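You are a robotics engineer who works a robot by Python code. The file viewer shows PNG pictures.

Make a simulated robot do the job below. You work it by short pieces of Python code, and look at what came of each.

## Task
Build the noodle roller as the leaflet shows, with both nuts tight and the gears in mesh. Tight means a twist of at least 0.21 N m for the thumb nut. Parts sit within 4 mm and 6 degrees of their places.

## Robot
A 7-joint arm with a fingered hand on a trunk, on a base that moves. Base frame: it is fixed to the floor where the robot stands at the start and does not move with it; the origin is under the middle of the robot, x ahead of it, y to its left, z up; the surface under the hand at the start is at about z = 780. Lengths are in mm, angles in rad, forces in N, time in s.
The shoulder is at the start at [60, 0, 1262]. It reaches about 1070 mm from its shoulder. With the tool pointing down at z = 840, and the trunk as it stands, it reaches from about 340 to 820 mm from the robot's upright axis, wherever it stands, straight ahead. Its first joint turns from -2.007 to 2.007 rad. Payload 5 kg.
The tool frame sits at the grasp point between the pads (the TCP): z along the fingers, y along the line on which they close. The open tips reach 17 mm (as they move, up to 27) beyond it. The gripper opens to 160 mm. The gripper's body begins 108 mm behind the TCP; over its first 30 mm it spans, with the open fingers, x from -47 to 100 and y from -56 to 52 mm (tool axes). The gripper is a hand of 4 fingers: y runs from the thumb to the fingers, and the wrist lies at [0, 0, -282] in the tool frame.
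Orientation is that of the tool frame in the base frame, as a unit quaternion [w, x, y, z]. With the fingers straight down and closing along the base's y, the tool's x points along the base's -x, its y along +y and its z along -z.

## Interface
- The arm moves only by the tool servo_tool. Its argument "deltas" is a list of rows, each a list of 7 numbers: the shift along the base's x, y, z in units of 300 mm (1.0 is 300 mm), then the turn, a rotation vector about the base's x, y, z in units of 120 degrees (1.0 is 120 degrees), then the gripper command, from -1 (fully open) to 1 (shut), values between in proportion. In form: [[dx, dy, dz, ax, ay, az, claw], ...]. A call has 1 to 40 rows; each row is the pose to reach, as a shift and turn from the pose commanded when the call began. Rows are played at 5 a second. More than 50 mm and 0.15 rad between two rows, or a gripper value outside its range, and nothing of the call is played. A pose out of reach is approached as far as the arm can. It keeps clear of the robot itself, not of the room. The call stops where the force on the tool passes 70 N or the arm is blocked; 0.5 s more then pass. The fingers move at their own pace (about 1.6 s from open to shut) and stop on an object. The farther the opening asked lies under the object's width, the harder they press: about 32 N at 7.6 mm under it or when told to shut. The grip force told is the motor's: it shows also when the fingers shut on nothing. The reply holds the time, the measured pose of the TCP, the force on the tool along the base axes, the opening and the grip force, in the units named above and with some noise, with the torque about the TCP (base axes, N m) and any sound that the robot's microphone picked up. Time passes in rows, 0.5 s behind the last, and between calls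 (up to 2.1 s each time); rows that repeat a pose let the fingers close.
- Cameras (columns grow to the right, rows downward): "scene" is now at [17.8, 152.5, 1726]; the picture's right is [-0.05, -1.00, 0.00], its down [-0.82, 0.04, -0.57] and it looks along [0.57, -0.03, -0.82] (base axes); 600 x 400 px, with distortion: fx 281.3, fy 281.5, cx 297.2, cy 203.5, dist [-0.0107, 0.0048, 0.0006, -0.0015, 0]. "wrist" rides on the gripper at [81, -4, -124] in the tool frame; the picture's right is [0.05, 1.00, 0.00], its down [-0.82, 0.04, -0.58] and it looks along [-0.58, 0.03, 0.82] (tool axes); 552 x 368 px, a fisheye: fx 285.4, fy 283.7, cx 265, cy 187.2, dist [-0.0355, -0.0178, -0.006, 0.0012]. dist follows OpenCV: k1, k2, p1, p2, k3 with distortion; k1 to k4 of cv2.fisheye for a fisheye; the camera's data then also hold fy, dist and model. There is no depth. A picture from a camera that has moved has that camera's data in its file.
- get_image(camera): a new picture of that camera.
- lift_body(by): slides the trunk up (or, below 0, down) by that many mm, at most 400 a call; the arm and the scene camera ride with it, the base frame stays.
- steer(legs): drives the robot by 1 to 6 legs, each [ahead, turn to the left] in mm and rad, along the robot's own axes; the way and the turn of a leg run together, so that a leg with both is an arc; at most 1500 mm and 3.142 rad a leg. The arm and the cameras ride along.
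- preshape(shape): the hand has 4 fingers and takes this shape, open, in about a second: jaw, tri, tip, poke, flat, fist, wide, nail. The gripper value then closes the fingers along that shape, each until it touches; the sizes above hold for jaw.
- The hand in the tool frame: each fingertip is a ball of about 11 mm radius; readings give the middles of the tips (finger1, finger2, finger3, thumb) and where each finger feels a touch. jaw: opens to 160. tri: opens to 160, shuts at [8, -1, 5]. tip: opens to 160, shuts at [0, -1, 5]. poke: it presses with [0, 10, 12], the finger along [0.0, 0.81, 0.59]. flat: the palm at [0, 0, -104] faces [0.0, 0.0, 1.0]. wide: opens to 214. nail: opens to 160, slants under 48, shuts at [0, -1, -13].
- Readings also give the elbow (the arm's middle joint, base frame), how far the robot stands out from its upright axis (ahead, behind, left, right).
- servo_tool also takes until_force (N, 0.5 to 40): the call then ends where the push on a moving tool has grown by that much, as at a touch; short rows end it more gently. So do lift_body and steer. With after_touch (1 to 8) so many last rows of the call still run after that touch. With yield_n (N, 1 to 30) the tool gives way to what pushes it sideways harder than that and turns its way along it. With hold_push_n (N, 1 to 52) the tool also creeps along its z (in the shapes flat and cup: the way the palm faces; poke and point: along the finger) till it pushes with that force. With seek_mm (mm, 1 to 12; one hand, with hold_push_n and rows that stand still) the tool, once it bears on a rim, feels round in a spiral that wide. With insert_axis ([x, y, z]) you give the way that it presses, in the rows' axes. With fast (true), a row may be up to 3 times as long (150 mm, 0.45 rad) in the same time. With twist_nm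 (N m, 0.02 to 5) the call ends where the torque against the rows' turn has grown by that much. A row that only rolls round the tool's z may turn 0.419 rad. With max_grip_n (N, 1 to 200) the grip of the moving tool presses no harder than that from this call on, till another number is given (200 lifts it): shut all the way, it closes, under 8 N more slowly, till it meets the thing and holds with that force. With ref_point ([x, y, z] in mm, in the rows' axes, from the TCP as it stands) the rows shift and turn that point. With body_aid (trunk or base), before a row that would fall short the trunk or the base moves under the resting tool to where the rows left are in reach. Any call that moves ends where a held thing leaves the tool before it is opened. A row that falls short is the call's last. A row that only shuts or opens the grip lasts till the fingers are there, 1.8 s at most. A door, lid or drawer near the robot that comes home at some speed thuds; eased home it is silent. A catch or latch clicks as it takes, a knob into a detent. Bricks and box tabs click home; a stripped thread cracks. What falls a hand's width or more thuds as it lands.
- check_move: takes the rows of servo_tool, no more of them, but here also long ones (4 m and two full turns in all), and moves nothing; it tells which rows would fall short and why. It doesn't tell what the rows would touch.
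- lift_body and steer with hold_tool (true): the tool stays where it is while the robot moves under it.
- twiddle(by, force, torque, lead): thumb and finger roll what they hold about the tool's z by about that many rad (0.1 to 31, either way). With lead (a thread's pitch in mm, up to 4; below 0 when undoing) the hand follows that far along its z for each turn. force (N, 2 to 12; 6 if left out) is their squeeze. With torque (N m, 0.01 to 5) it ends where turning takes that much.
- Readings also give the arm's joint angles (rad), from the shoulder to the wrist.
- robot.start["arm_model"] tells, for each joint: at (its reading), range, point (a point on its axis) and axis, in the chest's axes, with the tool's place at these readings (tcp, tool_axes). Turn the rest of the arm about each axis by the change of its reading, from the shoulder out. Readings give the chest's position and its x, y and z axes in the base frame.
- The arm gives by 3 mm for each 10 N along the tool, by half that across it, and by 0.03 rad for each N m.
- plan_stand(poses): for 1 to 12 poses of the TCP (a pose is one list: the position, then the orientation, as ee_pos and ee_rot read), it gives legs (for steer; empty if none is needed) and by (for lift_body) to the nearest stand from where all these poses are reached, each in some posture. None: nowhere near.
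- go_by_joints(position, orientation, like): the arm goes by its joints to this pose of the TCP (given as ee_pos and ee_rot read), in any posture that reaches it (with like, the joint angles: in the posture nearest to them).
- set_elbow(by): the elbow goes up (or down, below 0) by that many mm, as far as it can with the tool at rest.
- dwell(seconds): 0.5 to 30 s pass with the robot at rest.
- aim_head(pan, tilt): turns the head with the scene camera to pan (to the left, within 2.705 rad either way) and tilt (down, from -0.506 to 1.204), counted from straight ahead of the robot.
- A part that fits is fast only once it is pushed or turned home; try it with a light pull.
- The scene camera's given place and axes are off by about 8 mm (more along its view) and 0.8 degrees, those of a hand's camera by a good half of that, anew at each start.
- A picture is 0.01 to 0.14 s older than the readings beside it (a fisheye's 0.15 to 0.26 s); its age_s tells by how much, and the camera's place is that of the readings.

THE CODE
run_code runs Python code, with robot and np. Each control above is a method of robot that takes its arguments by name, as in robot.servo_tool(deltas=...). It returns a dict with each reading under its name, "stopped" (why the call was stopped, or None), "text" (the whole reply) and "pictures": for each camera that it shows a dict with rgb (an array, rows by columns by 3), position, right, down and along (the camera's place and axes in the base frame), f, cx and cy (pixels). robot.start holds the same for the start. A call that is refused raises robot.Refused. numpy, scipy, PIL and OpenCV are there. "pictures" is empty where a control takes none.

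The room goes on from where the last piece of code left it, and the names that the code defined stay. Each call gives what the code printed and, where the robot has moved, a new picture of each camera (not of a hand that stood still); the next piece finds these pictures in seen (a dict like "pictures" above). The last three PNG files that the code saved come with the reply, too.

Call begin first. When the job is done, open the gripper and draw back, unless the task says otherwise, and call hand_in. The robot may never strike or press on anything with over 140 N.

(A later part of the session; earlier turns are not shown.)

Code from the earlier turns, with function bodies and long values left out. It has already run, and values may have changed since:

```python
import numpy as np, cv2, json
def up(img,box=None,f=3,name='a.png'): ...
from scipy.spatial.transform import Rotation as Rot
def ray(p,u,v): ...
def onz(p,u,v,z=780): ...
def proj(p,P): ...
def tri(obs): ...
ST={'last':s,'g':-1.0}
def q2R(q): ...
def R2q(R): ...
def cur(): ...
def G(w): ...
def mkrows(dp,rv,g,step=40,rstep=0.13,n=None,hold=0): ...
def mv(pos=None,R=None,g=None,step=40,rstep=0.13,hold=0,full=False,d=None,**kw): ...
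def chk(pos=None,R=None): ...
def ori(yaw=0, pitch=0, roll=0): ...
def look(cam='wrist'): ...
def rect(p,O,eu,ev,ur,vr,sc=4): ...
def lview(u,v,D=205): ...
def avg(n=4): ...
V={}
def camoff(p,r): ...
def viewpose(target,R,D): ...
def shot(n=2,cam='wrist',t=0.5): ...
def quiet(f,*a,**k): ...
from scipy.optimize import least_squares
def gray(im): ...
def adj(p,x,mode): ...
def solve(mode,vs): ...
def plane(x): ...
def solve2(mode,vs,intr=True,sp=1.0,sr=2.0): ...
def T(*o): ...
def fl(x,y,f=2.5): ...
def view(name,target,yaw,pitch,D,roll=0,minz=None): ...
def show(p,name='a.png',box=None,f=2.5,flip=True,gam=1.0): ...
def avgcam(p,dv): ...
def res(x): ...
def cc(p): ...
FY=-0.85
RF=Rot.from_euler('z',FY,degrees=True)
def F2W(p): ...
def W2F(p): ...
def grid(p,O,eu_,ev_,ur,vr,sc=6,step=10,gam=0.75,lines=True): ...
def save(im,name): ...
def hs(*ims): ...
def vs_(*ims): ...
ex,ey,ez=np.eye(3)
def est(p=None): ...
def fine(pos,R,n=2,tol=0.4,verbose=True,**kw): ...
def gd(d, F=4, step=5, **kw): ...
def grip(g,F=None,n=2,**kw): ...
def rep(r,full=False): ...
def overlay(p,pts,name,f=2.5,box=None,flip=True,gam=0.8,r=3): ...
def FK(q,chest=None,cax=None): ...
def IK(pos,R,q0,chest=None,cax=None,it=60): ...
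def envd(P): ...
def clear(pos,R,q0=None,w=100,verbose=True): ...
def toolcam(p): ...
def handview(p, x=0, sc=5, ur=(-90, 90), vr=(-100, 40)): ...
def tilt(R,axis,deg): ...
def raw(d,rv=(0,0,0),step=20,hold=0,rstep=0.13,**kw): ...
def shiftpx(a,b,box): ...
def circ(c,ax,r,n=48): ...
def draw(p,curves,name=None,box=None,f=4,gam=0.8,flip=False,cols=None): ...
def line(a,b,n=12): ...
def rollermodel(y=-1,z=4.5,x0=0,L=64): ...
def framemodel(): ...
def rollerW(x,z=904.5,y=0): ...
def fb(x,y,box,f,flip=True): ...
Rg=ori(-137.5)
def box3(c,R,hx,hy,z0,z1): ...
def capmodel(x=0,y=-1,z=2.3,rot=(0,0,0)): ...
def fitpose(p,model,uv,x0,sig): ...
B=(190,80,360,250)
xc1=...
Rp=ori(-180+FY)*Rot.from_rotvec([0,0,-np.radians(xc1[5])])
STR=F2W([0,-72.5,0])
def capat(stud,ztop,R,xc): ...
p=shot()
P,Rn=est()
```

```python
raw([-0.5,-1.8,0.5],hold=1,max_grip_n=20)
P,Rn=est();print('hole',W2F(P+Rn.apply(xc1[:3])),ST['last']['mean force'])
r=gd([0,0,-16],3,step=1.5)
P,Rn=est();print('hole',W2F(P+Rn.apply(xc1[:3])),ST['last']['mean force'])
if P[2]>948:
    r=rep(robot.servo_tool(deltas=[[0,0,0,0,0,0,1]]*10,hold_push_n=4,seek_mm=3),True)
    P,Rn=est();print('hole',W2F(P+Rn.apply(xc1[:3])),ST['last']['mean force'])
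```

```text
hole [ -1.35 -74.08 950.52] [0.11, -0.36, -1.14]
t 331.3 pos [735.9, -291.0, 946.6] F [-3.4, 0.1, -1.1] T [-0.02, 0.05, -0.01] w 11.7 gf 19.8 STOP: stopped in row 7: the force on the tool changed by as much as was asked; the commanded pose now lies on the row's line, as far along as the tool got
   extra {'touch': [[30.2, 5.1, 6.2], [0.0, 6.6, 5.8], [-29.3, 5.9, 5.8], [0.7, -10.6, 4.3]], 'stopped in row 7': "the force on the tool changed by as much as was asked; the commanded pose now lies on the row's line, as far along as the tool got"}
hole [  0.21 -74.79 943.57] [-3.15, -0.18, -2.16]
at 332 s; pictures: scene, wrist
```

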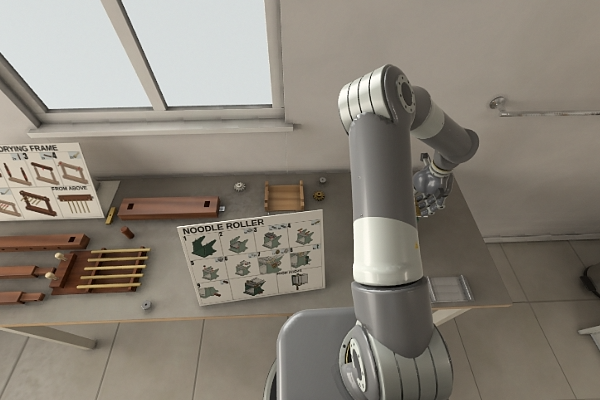

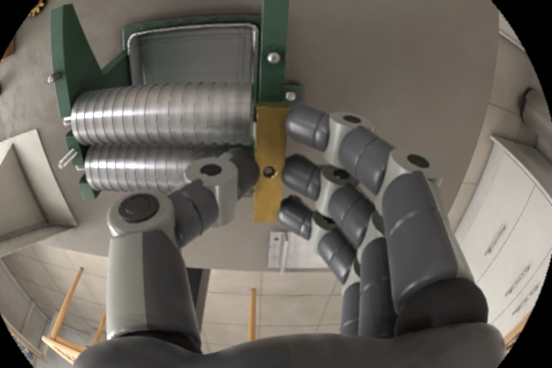

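```python
raw([-0.7,0,0],hold=1)
for i in range(3):
    r=gd([0,0,-(P[2]-929.5)],4,step=1.5)
    P,Rn=est();F=np.array(ST['last']['mean force']);print('hole',W2F(P+Rn.apply(xc1[:3])),F,ST['last'].get('touch'))
    if P[2]<935: break
    raw([F[0]*0.2,F[1]*0.2,0],hold=1)
p=shot();show(p,'a.png',(190,80,360,250),6,flip=False,gam=0.8)
```

```text
t 334.2 pos [734.5, -289.9, 938.7] F [0.3, -0.7, -0.5] T [0.08, -0.01, 0.01] w 11.6 gf 19.3 STOP: stopped in row 7: the force on the tool changed by as much as was asked; the commanded pose now lies on the row's line, as far along as the tool got
   extra {'touch': [[30.0, 5.1, 5.9], [-0.1, 6.1, 6.1], [-29.7, 5.6, 5.3], [-0.6, -11.4, 5.9]], 'stopped in row 7': "the force on the tool changed by as much as was asked; the commanded pose now lies on the row's line, as far along as the tool got"}
hole [ -0.58 -73.28 936.84] [ 0.51 -0.3   0.63] [[29.7, 5.4, 5.9], [0.4, 5.9, 5.6], [-30.0, 5.9, 6.3], [-1.1, -12.1, 5.6]]
t 336.5 pos [734.4, -290.0, 938.7] F [0.5, 0.1, 0.2] T [0.02, -0.02, -0.02] w 11.6 gf 19.8 STOP: stopped in row 3: the force on the tool changed by as much as was asked; the commanded pose now lies on the row's line, as far along as the tool got
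   extra {'touch': [[29.9, 4.6, 5.8], [-0.2, 5.9, 5.6], [-30.6, 7.1, 6.1], [0.1, -11.1, 4.6]], 'stopped in row 3': "the force on the tool changed by as much as was asked; the commanded pose now lies on the row's line, as far along as the tool got"}
hole [ -1.26 -73.81 935.57] [ 0.57 -0.11 -0.34] [[30.6, 4.9, 6.5], [0.3, 6.1, 6.5], [-30.4, 6.1, 6.4], [0.0, -11.2, 4.1]]
t 338.6 pos [734.7, -290.1, 938.5] F [1.1, -1.2, 0.4] T [0.04, 0.0, 0.03] w 11.6 gf 20.2 STOP: stopped in row 3: the force on the tool changed by as much as was asked; the commanded pose now lies on the row's line, as far along as the tool got
   extra {'touch': [[30.0, 5.3, 5.4], [-0.4, 6.7, 6.1], [-29.9, 6.7, 5.2], [0.0, -11.1, 4.9]], 'stopped in row 3': "the force on the tool changed by as much as was asked; the commanded pose now lies on the row's line, as far along as the tool got"}
hole [ -1.   -73.88 935.31] [ 0.41  0.03 -0.04] [[30.0, 4.9, 6.4], [0.3, 6.5, 6.2], [-29.3, 5.5, 5.9], [0.0, -11.4, 5.0]]
at 340 s; pictures: scene, wrist, a.png
```

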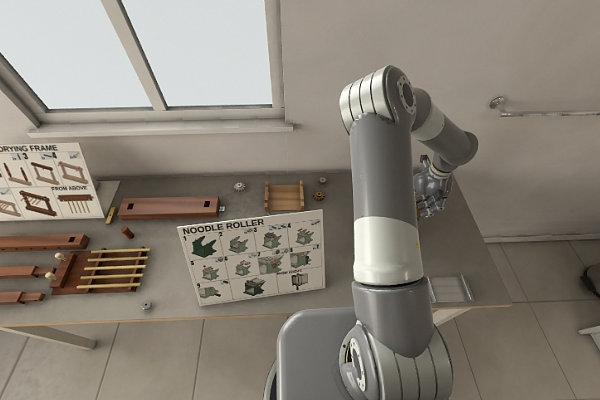

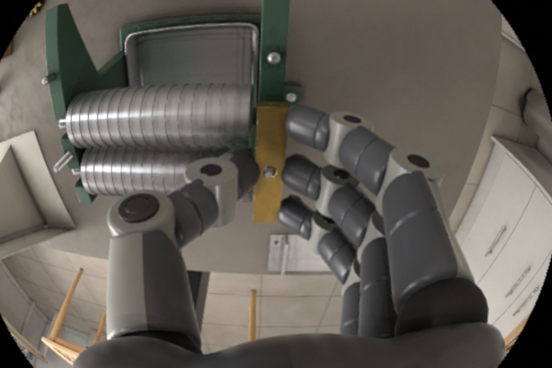

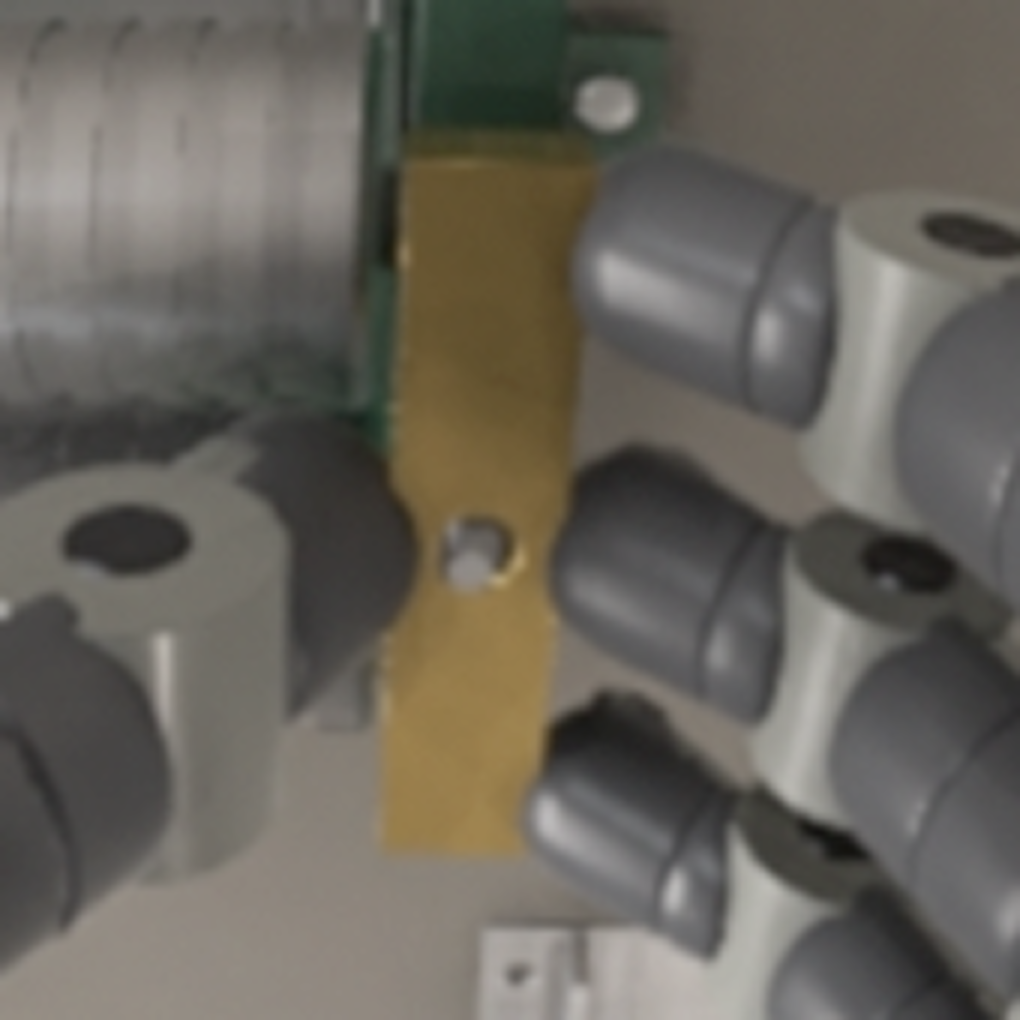

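```python
raw([0,0,0.7],hold=1)
grip(G(30),n=3)
r=gd([0,0,40],4,step=8)
grip(G(80),n=2)
p=shot()
def capW(y,z=928): return box3(F2W([0,y,z]),RF,38,8,-10,0)
draw(p,framemodel()+capW(-72.5),'a.png',(190,20,360,220),6);
```

```text
t 342.2 pos [736.3, -289.9, 940.3] F [0.1, -0.3, -0.7] T [-0.01, -0.02, 0.01] w 28.1 gf 0.2 STOP: None
   extra {'mean force': [-0.25, -0.01, -0.33]}
   tips [[30.2, 24.5, 6.7], [0.4, 24.8, 6.0], [-30.2, 24.4, 5.9], [0.7, -27.1, 5.2]] {}
t 344.3 pos [736.8, -290.2, 980.4] F [-0.5, -0.1, -0.4] T [0.01, 0.01, -0.04] w 28.1 gf 0.0 STOP: None
t 345.5 pos [736.7, -290.2, 980.6] F [-0.2, 0.5, 0.5] T [0.01, 0.0, -0.02] w 78.9 gf 0.0 STOP: None
   extra {'mean force': [-0.31, -0.22, 0.02]}
   tips [[30.8, 49.9, 5.9], [-0.4, 49.4, 6.7], [-29.8, 50.1, 5.8], [-0.4, -51.6, 4.0]] {}
at 346 s; pictures: scene, wrist, a.png
```

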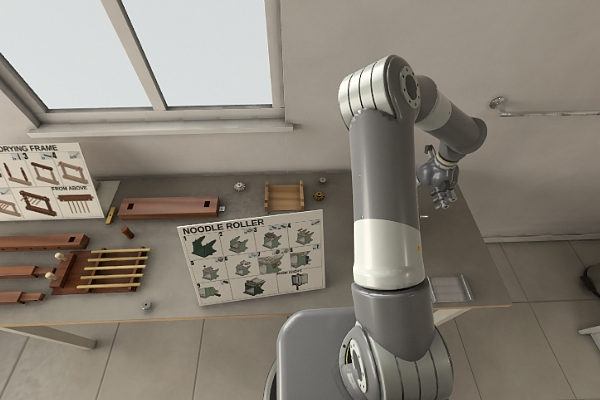

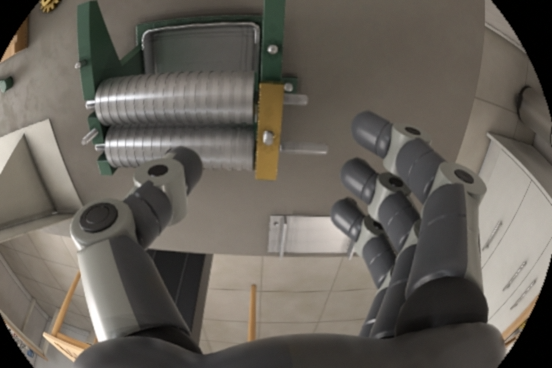

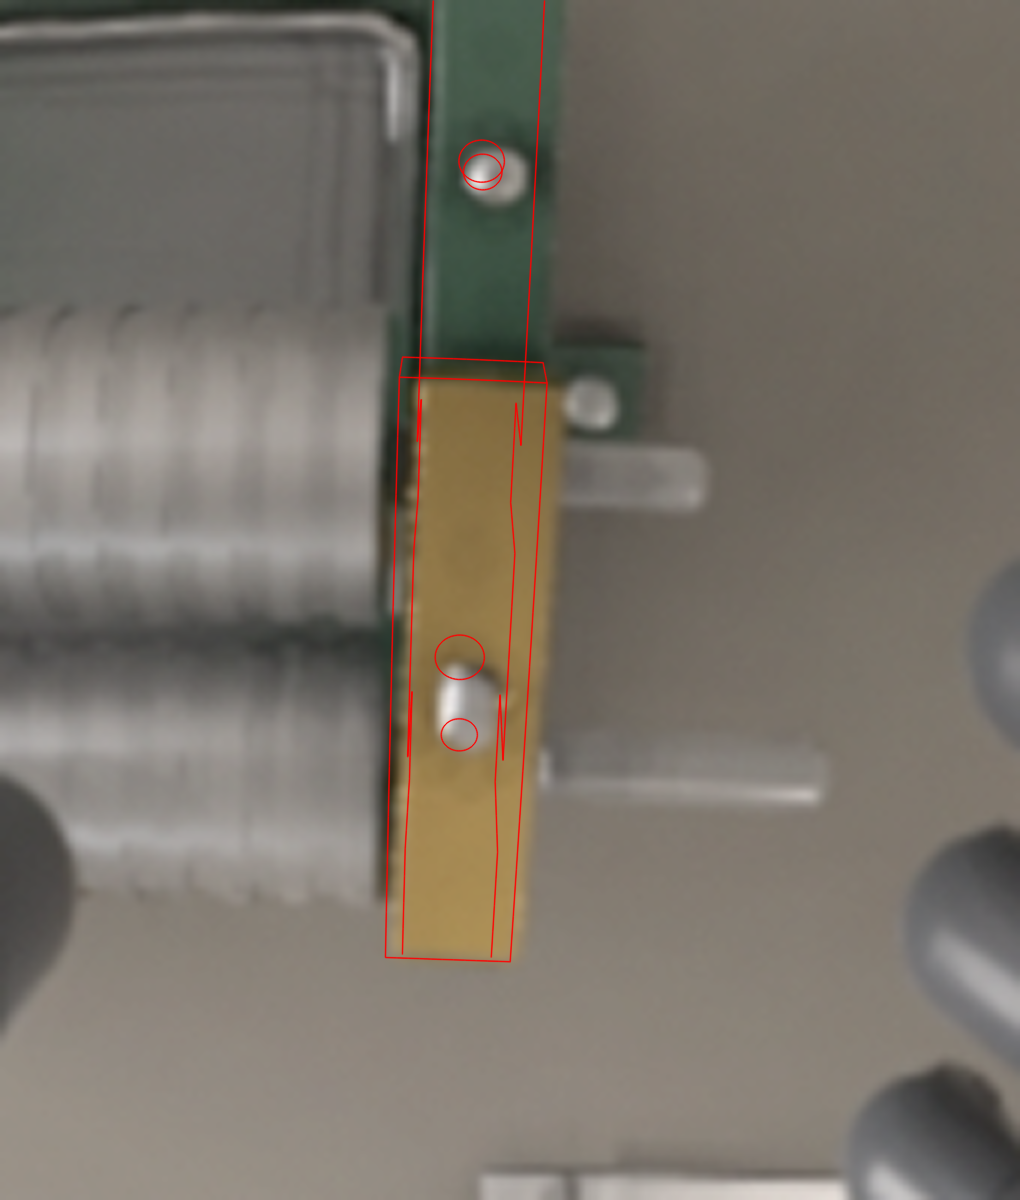

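```python
quiet(mv,[700,-200,1120],ori(-135,0))
quiet(mv,[620,0,1180],ori(-90,0))
r=rep(robot.steer(legs=[[0,np.pi/2],[260,0],[0,-np.pi/2]]));print(r['robot x, y, heading'],r['stands out'])
```

```text
t 359.2 pos [617.4, 269.1, 1182.1] F [-0.5, 0.8, -0.5] T [0.01, 0.0, -0.1] w 79.0 gf 0.0 STOP: None
[192.7, 259.9, 0.021] [513.0, 302.0, 345.0, 345.0]
at 359 s; pictures: scene, wrist
```

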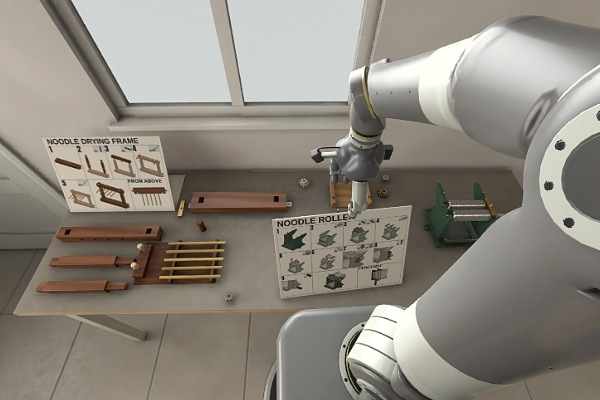

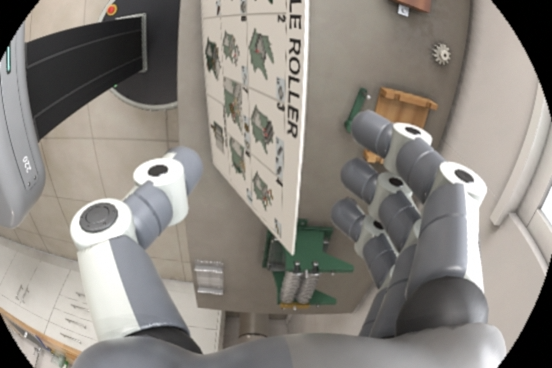

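```python
Sx=seen['scene']
for n_,(u,v) in dict(cap=(181,208),handle=(202,229),nut=(229,299),block=(192,212),block2=(286,208),leaf2=(171,211),leaf2top=(184,175)).items(): print(n_,onz(Sx,u,v,785))
quiet(mv,[660,560,1150],ori(-45,0),g=-1)
quiet(mv,[700,680,1020],ori(0,0));V['l1']=shot(3)
quiet(mv,[730,640,980],ori(-45,-15));V['l2']=shot(3)
show(V['l1'],'a.png');show(V['l2'],'b.png')
```

```text
cap [854.57 861.62 785.  ]
handle [753.96 760.96 785.  ]
nut [484.01 628.96 785.  ]
block [833.7  813.58 785.  ]
block2 [840.82 436.82 785.  ]
leaf2 [841.27 898.89 785.  ]
leaf2top [1030.25  884.    785.  ]
at 366 s; pictures: scene, wrist, a.png, b.png
```

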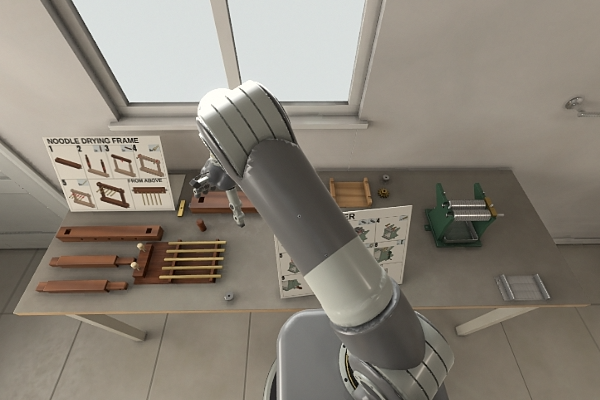

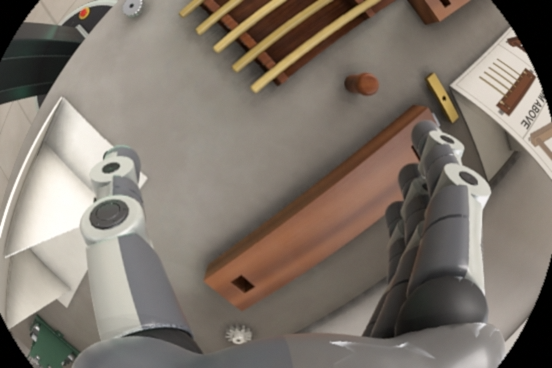

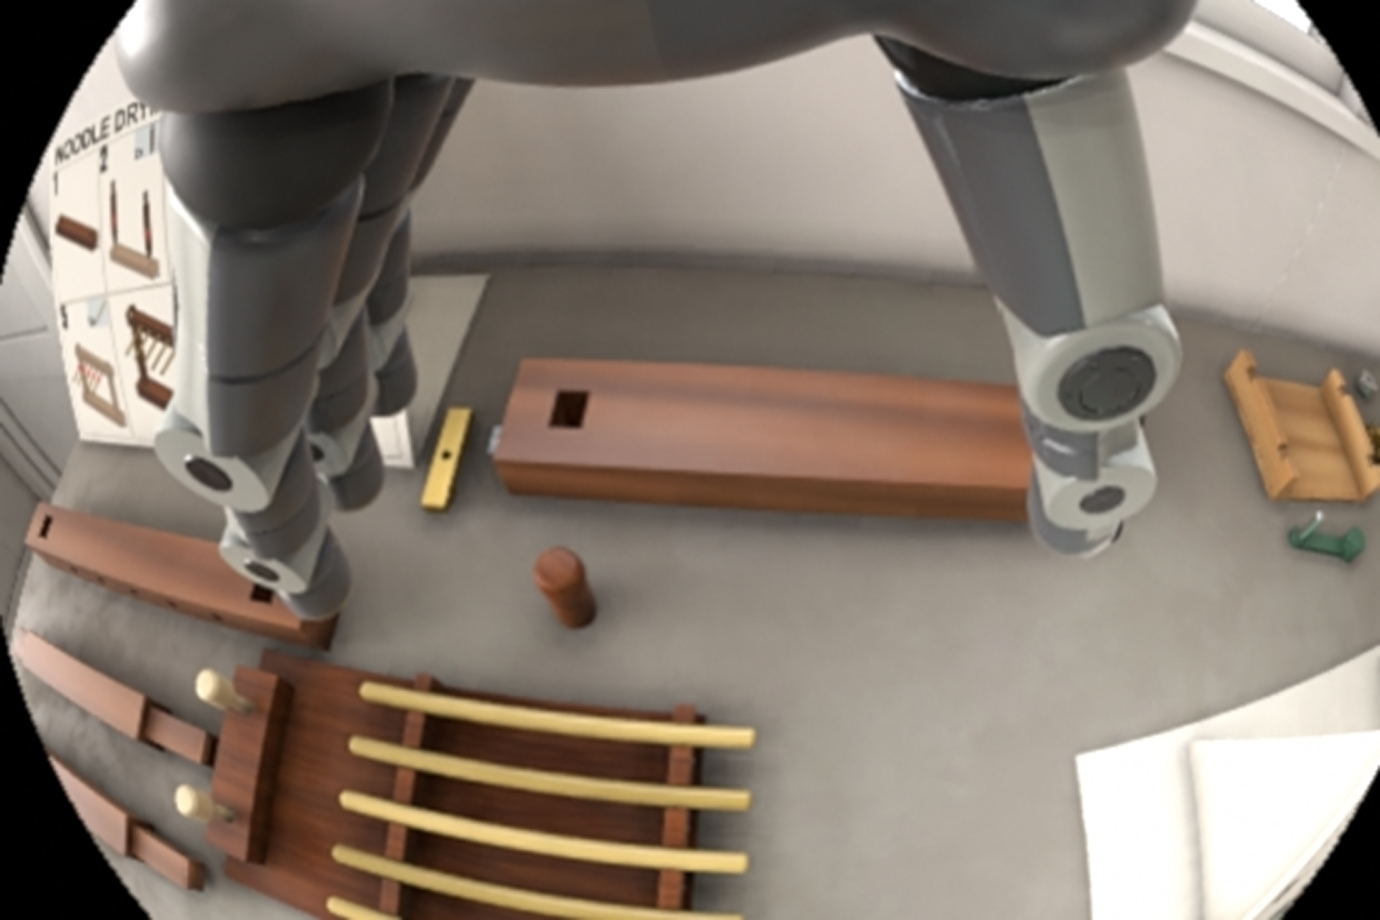

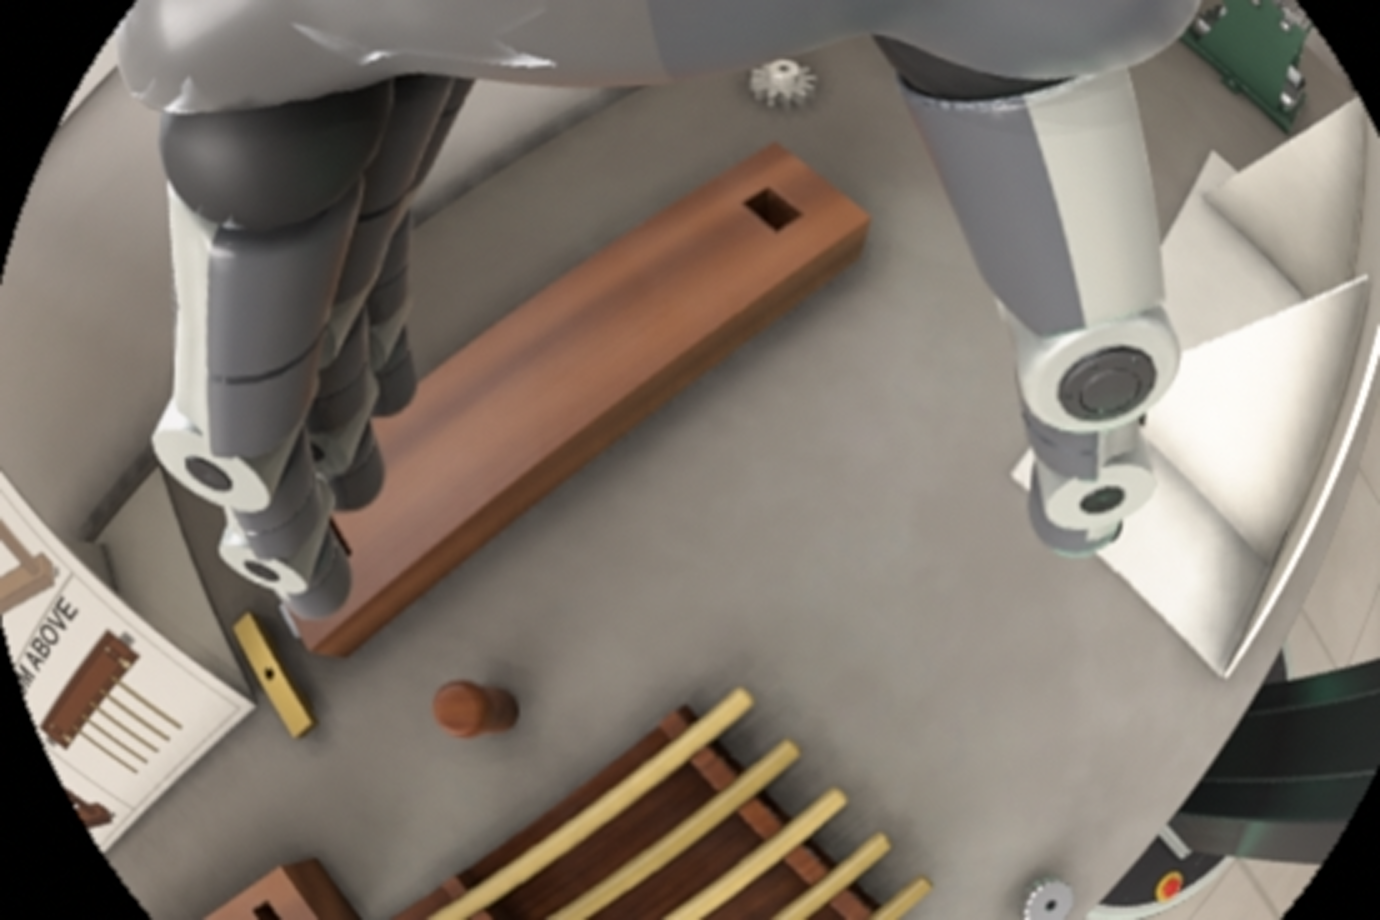

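```python
def tuck():
    x,y,h=ST['last']['robot x, y, heading'];p,R=cur()
    if p[2]<1150: quiet(mv,[min(p[0],850),p[1],1160],R)
    return x,y,h
def side(dy,dx=0):
    x,y,h=ST['last']['robot x, y, heading'];a=np.arctan2(dy,dx);D=float(np.hypot(dx,dy))
    if dy<0: a+=np.pi;D=-D
    r=rep(robot.steer(legs=[[0,float(a-h)],[D,0],[0,float(-a)]]));print(r['robot x, y, heading']);return r
quiet(mv,[700,560,1160],ori(-45,0))
quiet(mv,[620,300,1180],ori(-45,0))
side(280)
quiet(mv,[700,780,1050],ori(0,0))
view('l3',[845,860,795],0,0,290)
view('l4',[845,860,795],35,-5,290)
show(V['l3'],'a.png');show(V['l4'],'b.png')
```

```text
t 379.1 pos [618.1, 581.1, 1179.2] F [-0.4, 0.6, 0.3] T [0.04, 0.0, -0.01] w 159.7 gf 0.1 STOP: None
[189.1, 532.9, 0.036]
l3 [761.1, 857.3, 909.7] [-0.712, 0.93, -0.26, 1.56, 0.117, 0.806, -1.449]
l4 [788.0, 814.9, 915.1] [-0.534, 0.956, -0.129, 1.454, -0.122, 0.962, -2.039]
at 385 s; pictures: scene, wrist, a.png, b.png
```

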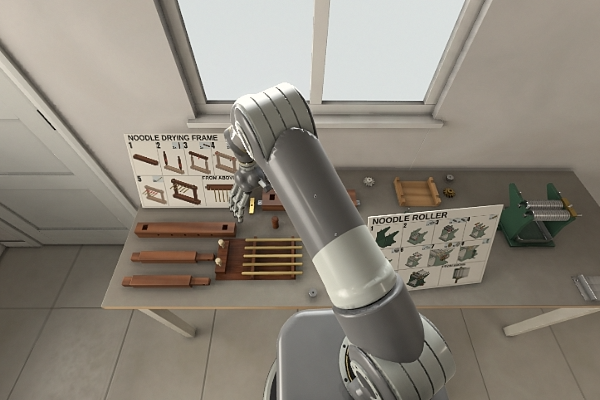

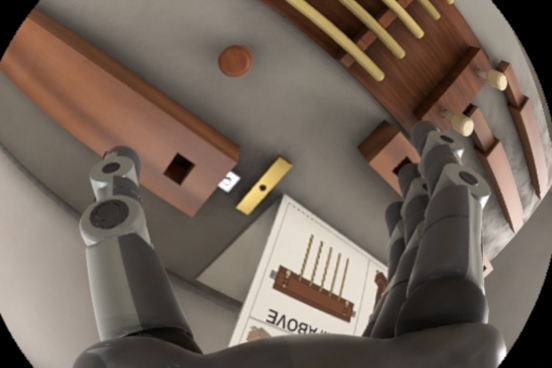

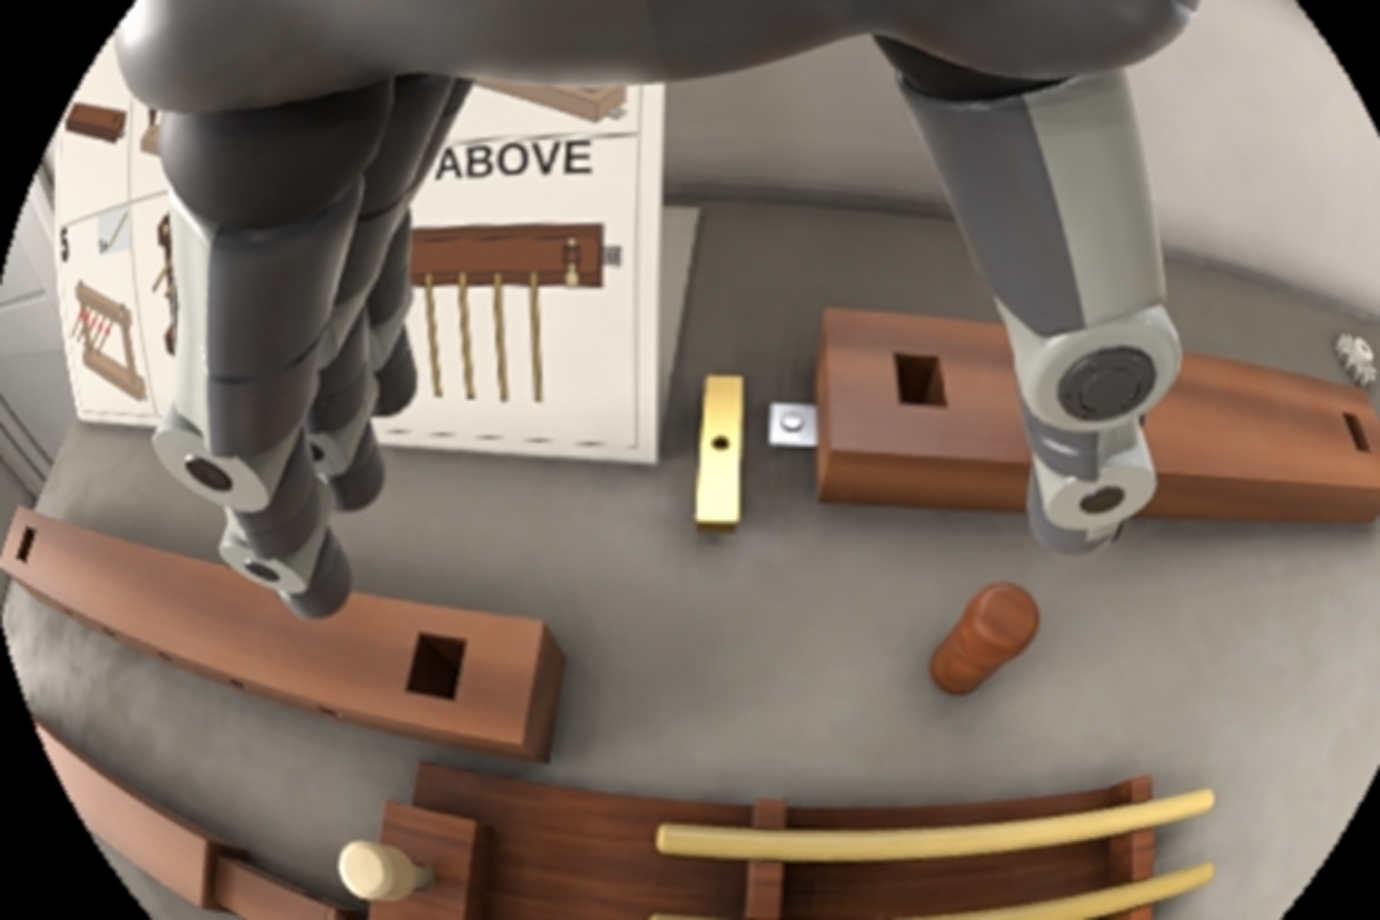

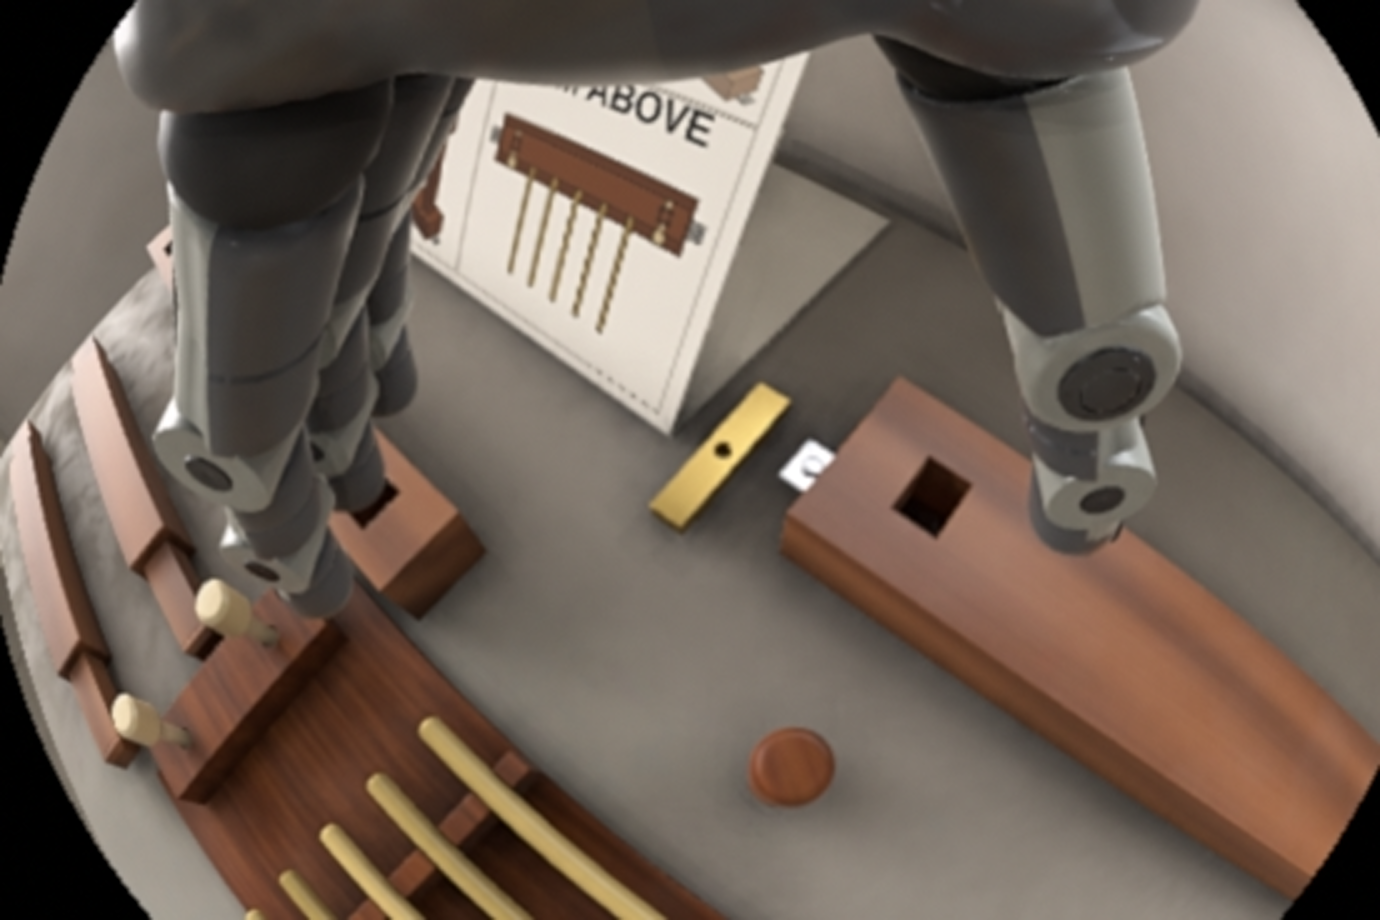

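```python
l1,l2,l3,l4=[V[k] for k in('l1','l2','l3','l4')]
print('cap hole',T((l1,*fl(446,455)),(l2,*fl(269,673)),(l3,*fl(720,442)),(l4,*fl(722,450))))
for nm,a,b in [('far L',(706,376),(761,382)),('far R',(743,377),(790,400)),('near L',(695,521),(650,507)),('near R',(739,522),(680,528))]:
    print(nm,onz(cc(l3),*fl(*a),797.5),onz(cc(l4),*fl(*b),797.5))
print('leaf corner',T((l1,*fl(414,467)),(l2,*fl(256,707)),(l3,*fl(657,463)),(l4,*fl(670,435))))
print('leaf line pt',T((l3,*fl(638,133)),(l4,*fl(757,126))))
print('leaf base far',T((l3,*fl(699,208)),(l4,*fl(889,222)),(l1,*fl(489,275))))
print('block near top',T((l3,*fl(817,449)),(l4,*fl(786,513)),(l1,*fl(494,458))))
print('block far top',T((l3,*fl(826,310)),(l4,*fl(897,377)),(l1,*fl(521,360))))
print('bar2 top far',T((l3,*fl(545,621)),(l4,*fl(458,509))),T((l3,*fl(526,744)),(l4,*fl(385,590))))
print('handle top',T((l1,*fl(559,568)),(l2,*fl(456,708)),(l3,*fl(1006,614)),(l4,*fl(792,766))))
print('peg',T((l3,*fl(358,866)),(l4,*fl(212,598)),(l1,*fl(206,684))))
print('nut2',onz(cc(l2),*fl(1051,905),802))
```

```text
cap hole (array([852.05, 856.74, 795.77]), [0.1, 1.0, 0.8, 0.4])
far L [888.25 865.21 797.5 ] [889.08 864.39 797.5 ]
far R [888.68 848.56 797.5 ] [889.08 848.84 797.5 ]
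near L [813.18 864.36 797.5 ] [812.94 862.82 797.5 ]
near R [813.77 847.25 797.5 ] [813.25 847.66 797.5 ]
leaf corner (array([847.97, 883.65, 784.92]), [0.4, 1.4, 0.1, 1.0])
leaf line pt (array([917.63, 892.17, 905.37]), [0.3, 0.3])
leaf base far (array([1039.06,  880.07,  783.24]), [0.4, 0.5, 0.1])
block near top (array([840.35, 816.89, 810.51]), [1.3, 2.0, 1.2])
block far top (array([911.96, 812.84, 820.35]), [0.2, 0.4, 0.2])
bar2 top far (array([758.66, 910.5 , 819.97]), [0.6, 0.6]) (array([715.94, 911.46, 816.1 ]), [0.6, 0.6])
handle top (array([761.39, 758.4 , 834.15]), [1.0, 0.1, 0.4, 1.2])
peg (array([662.37, 948.31, 846.55]), [0.3, 0.2, 0.3])
nut2 [493.86 626.25 802.  ]
at 385 s; pictures: none, as the robot has not moved
```

```python
print('rod',T((l3,*fl(662,838)),(l4,*fl(428,724)),(l1,*fl(364,691))))
quiet(mv,[740,720,1020],ori(0,0))
quiet(mv,[740,700,1020],ori(-90,0))
quiet(mv,[740,700,1020],ori(-180,0))
Rg=tilt(ori(-270+0.9),ex,10)
chk([760,720,1000],Rg);chk([850,856,830],Rg);print(ST['last']['joint angles'])
```

```text
rod (array([690.23, 866.53, 804.06]), [0.5, 0.7, 0.5])
every row is in reach
fingertips at the last pose, as now bent (base frame): [[672.0, 689.0, 988.0], [671.0, 718.0, 993.0], [670.0, 748.0, 999.0], [853.0, 722.0, 995.0]]
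every row is in reach
fingertips at the last pose, as now bent (base frame): [[762.0, 825.0, 818.0], [761.0, 854.0, 823.0], [760.0, 884.0, 829.0], [943.0, 858.0, 825.0]]
[-1.108, 0.892, -1.089, 1.899, 0.644, 1.173, 0.85]
at 392 s; pictures: scene, wrist
```

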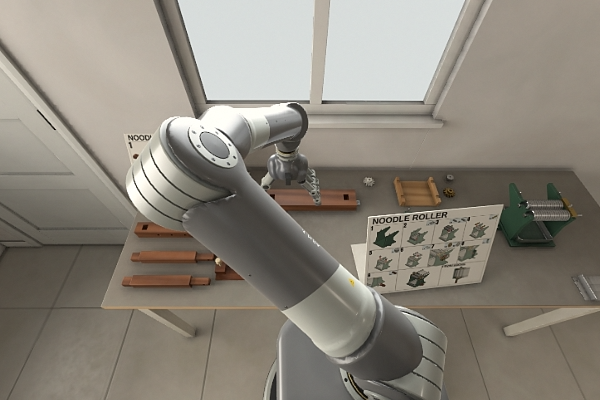

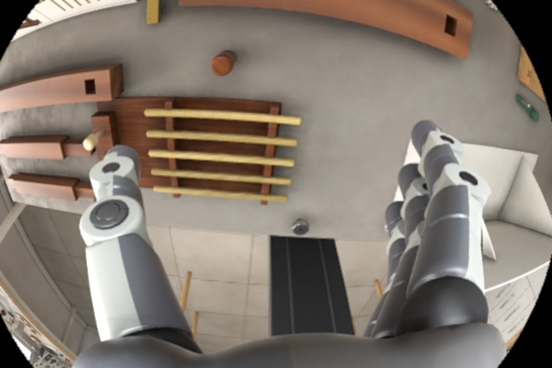

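```python
quiet(mv,[780,740,990],Rg)
quiet(robot.preshape,shape='tip');ST['g']=-1
grip(G(90),n=3)
az=Rg.apply([0,0,1]);CC=np.array([851,856,793.8])
tg=CC-Rg.apply([0,-1,5.5]);print(tg)
r=quiet(mv,tg-az*120+[0,-10,0],Rg,step=25);print(r['elbow'],r['joint angles'])
r=gd(az*70+[0,10,0],3,step=10)
P,Rn=fine(tg-az*30,Rg,n=2,tol=0.7)
p=shot();
draw(p,box3([851,856,797.5],Rot.from_euler('z',0.9,degrees=True),38,8,-10,0),'a.png',(120,60,440,280),4);
```

```text
t 398.6 pos [780.2, 739.3, 989.6] F [0.4, 0.2, 1.0] T [-0.01, -0.02, 0.0] w 91.1 gf 0.1 STOP: None
   extra {'mean force': [0.06, -0.14, 0.23]}
   tips [[30.6, 122.9, -13.0], [0.5, 55.4, 6.0], [-30.3, 124.3, -14.7], [0.1, -58.0, 4.5]] {}
[850.   855.03 799.21]
[482.6, 843.4, 1316.5] [-0.99, 1.417, -1.199, 1.381, 1.058, 1.543, 2.33]
t 403.6 pos [849.7, 846.8, 848.8] F [0.8, -0.4, -0.5] T [-0.01, 0.03, 0.01] w 91.2 gf 0.1 STOP: None
at [849.82 850.04 829.91] err [-0.18  0.22  1.15] roterr(mrad) [ 0.12 -0.85  2.45] F [-0.03, -0.15, -0.06]
at 407 s; pictures: scene, wrist, a.png
```

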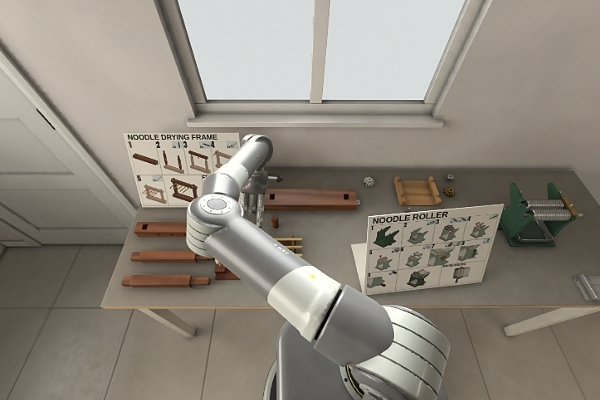

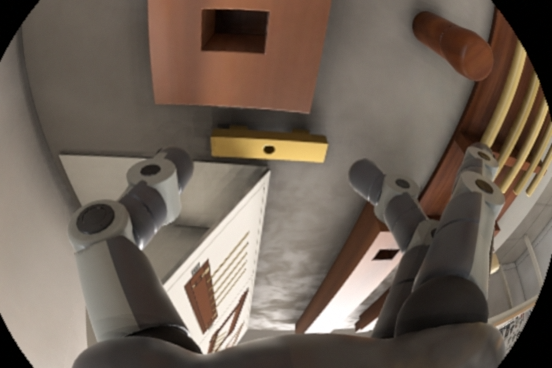

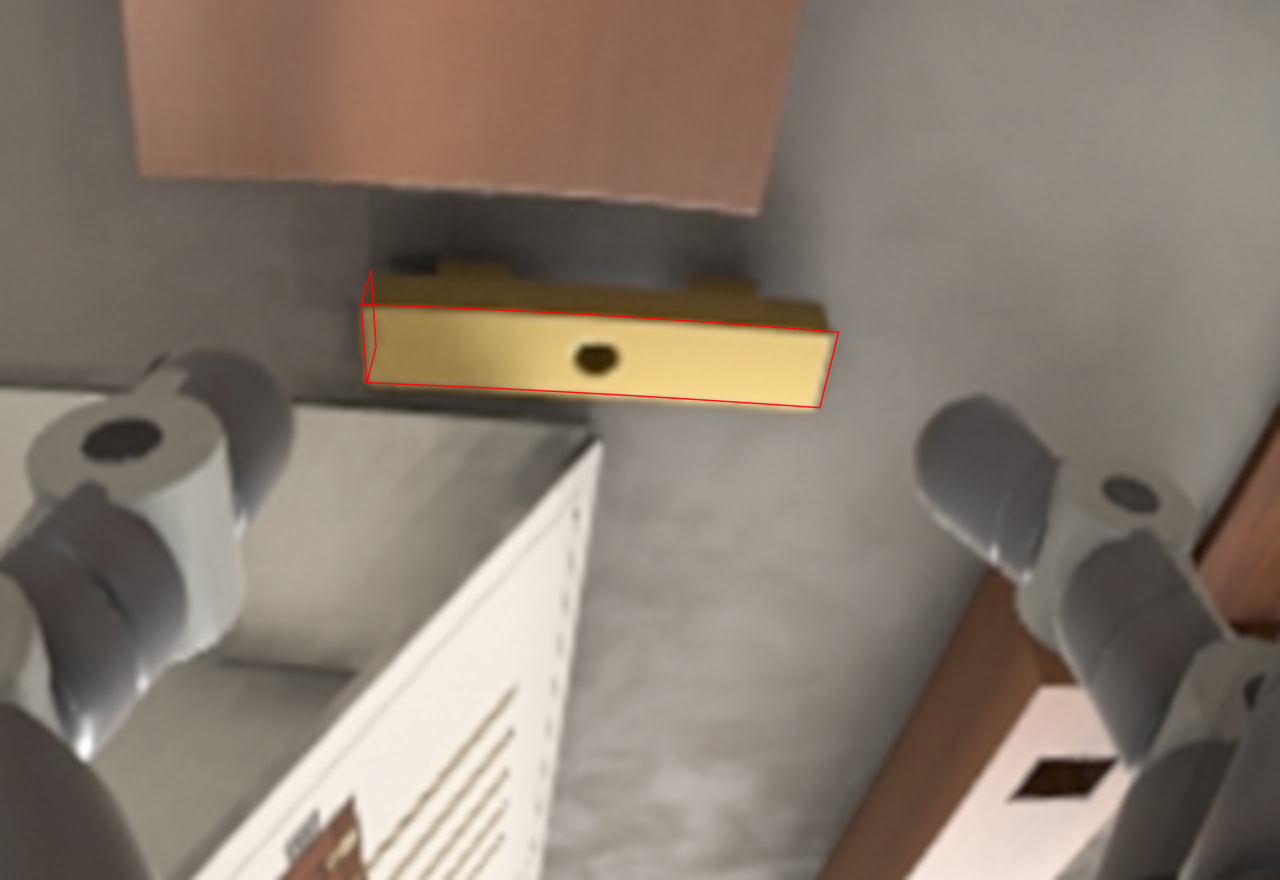

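```python
r=gd(tg+[0.5,0.3,0.3]-P,3,step=4)
if r['stopped']: raw([0,0,1.0],hold=1)
print(est()[0]-tg)
if est()[0][2]<tg[2]+3:
    grip(1,10,n=3)
    r=gd(-az*40,5,step=6)
    print(rep(robot.dwell(seconds=0.5))['fingertips'])
```

```text
t 409.0 pos [850.5, 854.6, 800.4] F [0.5, -0.5, -0.1] T [-0.04, -0.01, -0.01] w 91.2 gf 0.1 STOP: None
[0.03 0.07 1.26]
t 411.8 pos [850.5, 854.3, 800.6] F [0.7, 0.3, 0.7] T [0.01, 0.04, -0.01] w 70.6 gf 9.5 STOP: None
   extra {'mean force': [0.01, 0.06, 0.16], 'touch': [None, [0.2, 36.3, 6.5], None, [0.1, -39.8, 3.6]]}
   tips [[30.1, 109.1, -3.0], [0.4, 43.1, 6.0], [-29.3, 113.0, -5.8], [0.4, -50.3, 4.4]] {'touch': [None, [0.2, 36.3, 6.5], None, [0.1, -39.8, 3.6]]}
t 413.9 pos [849.4, 849.3, 841.3] F [-0.2, 0.3, -1.9] T [0.0, 0.05, 0.01] w 70.6 gf 9.7 STOP: None
   extra {'touch': [None, [0.1, 35.6, 6.0], None, [-0.4, -39.7, 4.1]]}
t 414.4 pos [849.5, 849.0, 841.1] F [0.0, -0.4, -0.8] T [0.0, 0.0, -0.01] w 70.6 gf 10.2 STOP: None
   extra {'mean force': [0.12, -0.09, -1.12], 'touch': [None, [-0.6, 36.4, 5.3], None, [-0.7, -40.1, 3.5]]}
[[30.1, 98.9, 2.7], [0.4, 43.1, 6.0], [-29.8, 94.3, 6.0], [0.4, -50.3, 4.4]]
at 414 s; pictures: scene, wrist
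```

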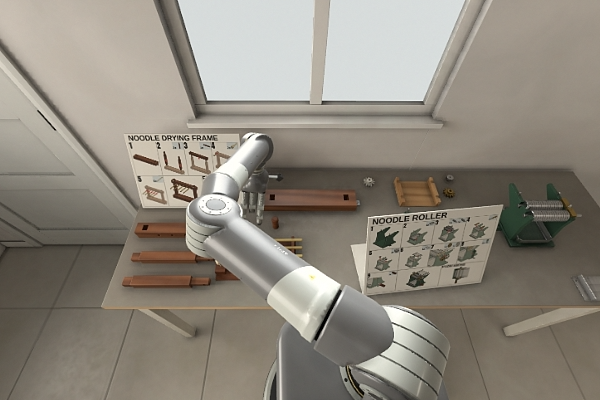

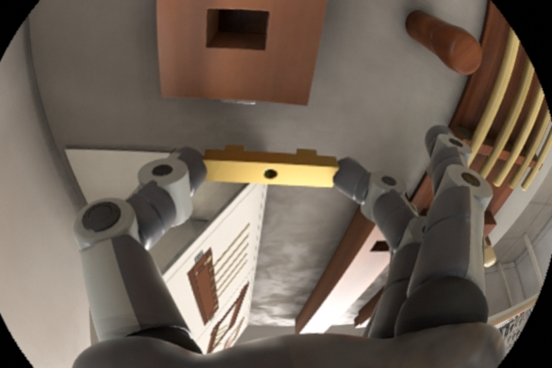

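```python
r=gd(-az*60+[0,-10,0],5,step=10)
r=quiet(mv,[830,740,930],Rg,step=20)
r=quiet(mv,[765,580,900],Rg,step=20)
r=quiet(mv,[765,580,825],Rg,step=15)
p=shot();print(p['r']['fingertips'],p['r']['elbow'])
r=gd([0,0,-28],2,step=2)
print(r['fingertips'])
```

```text
t 417.4 pos [850.1, 829.2, 899.0] F [-0.6, 0.8, -1.2] T [0.01, 0.01, 0.02] w 70.5 gf 9.9 STOP: None
   extra {'touch': [None, [0.1, 36.6, 5.9], None, [0.4, -39.0, 4.0]]}
[[30.1, 98.9, 2.7], [0.4, 43.1, 6.0], [-29.8, 94.3, 6.0], [0.4, -50.3, 4.4]] [544.2, 786.0, 1306.9]
t 425.4 pos [764.7, 575.8, 809.8] F [0.7, -0.2, -0.7] T [-0.02, -0.05, -0.02] w 70.5 gf 10.2 STOP: stopped in row 10: the force on the tool changed by as much as was asked; the commanded pose now lies on the row's line, as far along as the tool got
   extra {'touch': [None, [0.4, 37.9, 5.7], None, [-0.5, -39.1, 3.5]], 'stopped in row 10': "the force on the tool changed by as much as was asked; the commanded pose now lies on the row's line, as far along as the tool got"}
[[30.1, 98.9, 2.7], [0.1, 44.9, 5.8], [-29.8, 94.3, 6.0], [-0.1, -49.1, 3.6]]
at 425 s; pictures: scene, wrist
```

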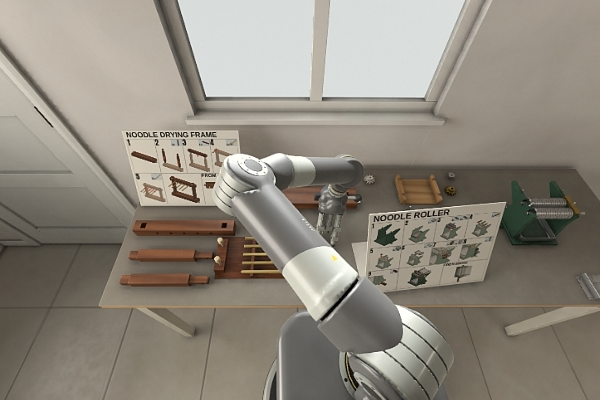

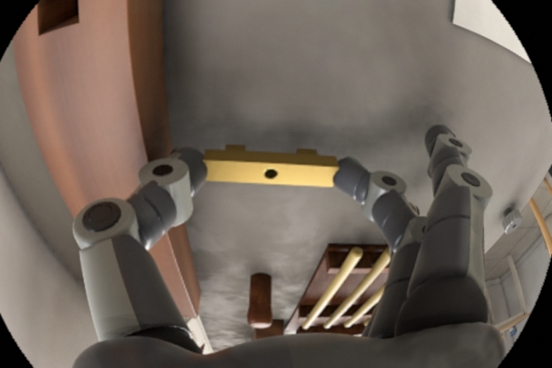

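```python
raw([-22,3,4],hold=1)
r=gd([0,0,-17],2.2,step=2)
print(r['fingertips'])
```

```text
t 428.8 pos [742.2, 579.5, 800.7] F [-1.0, 0.0, 1.2] T [0.04, 0.04, 0.03] w 70.5 gf 10.3 STOP: stopped in row 9: the force on the tool changed by as much as was asked; the commanded pose now lies on the row's line, as far along as the tool got
   extra {'touch': [None, [0.0, 37.1, 5.5], None, [0.0, -39.0, 4.3]], 'stopped in row 9': "the force on the tool changed by as much as was asked; the commanded pose now lies on the row's line, as far along as the tool got"}
[[30.1, 98.9, 2.7], [0.1, 44.9, 5.8], [-29.8, 94.3, 6.0], [-0.1, -49.1, 3.6]]
at 429 s; pictures: scene, wrist
```

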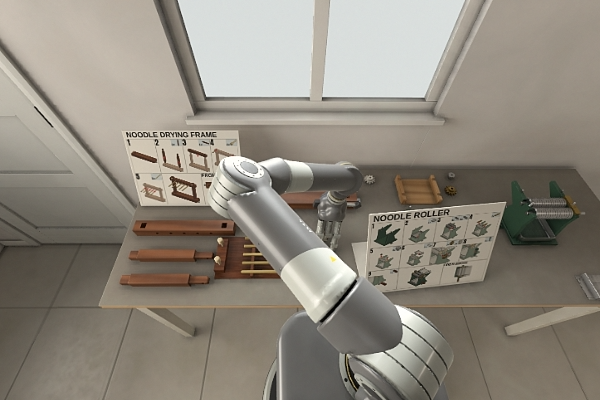

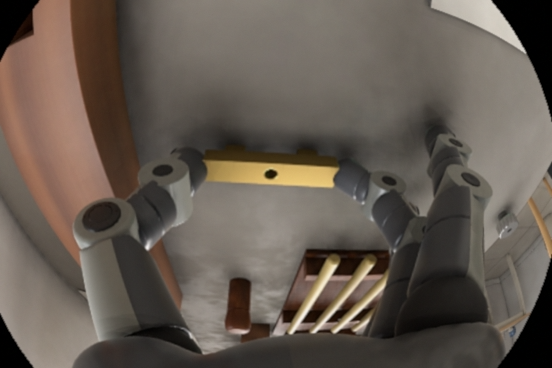

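```python
grip(G(88),n=3)
r=gd([0,0,40],3,step=8)
quiet(mv,[740,600,920],ori(-270))
quiet(robot.preshape,shape='jaw');ST['g']=-1
grip(G(40),n=3)
Rg=ori(-180+0.9)
quiet(mv,[742,590,900],Rg)
quiet(mv,[742,582,840],Rg)
p=shot();V['l5']=p
save(grid(p,[0,0,797.3],ex,ey,(690,800),(555,610),10,5),'a.png')
```

```text
t 430.7 pos [742.2, 579.6, 800.7] F [-0.1, 0.7, 1.2] T [0.0, 0.01, 0.0] w 88.1 gf 0.1 STOP: None
   extra {'mean force': [0.02, 0.12, 0.19]}
   tips [[29.3, 125.1, -15.1], [0.2, 54.2, 5.4], [-30.7, 125.1, -15.2], [0.0, -55.7, 4.0]] {}
t 432.8 pos [742.2, 579.4, 839.9] F [-0.3, 0.2, 0.0] T [0.03, -0.01, 0.01] w 88.1 gf 0.0 STOP: None
t 438.0 pos [741.1, 600.0, 918.9] F [-0.8, 0.4, -0.1] T [-0.01, -0.02, -0.03] w 39.9 gf 0.1 STOP: None
   extra {'mean force': [0.0, -0.03, 0.01]}
   tips [[30.1, 29.5, 6.5], [0.1, 30.0, 5.8], [-30.4, 30.0, 5.7], [0.3, -33.6, 4.3]] {}
at 442 s; pictures: scene, wrist, a.png
```

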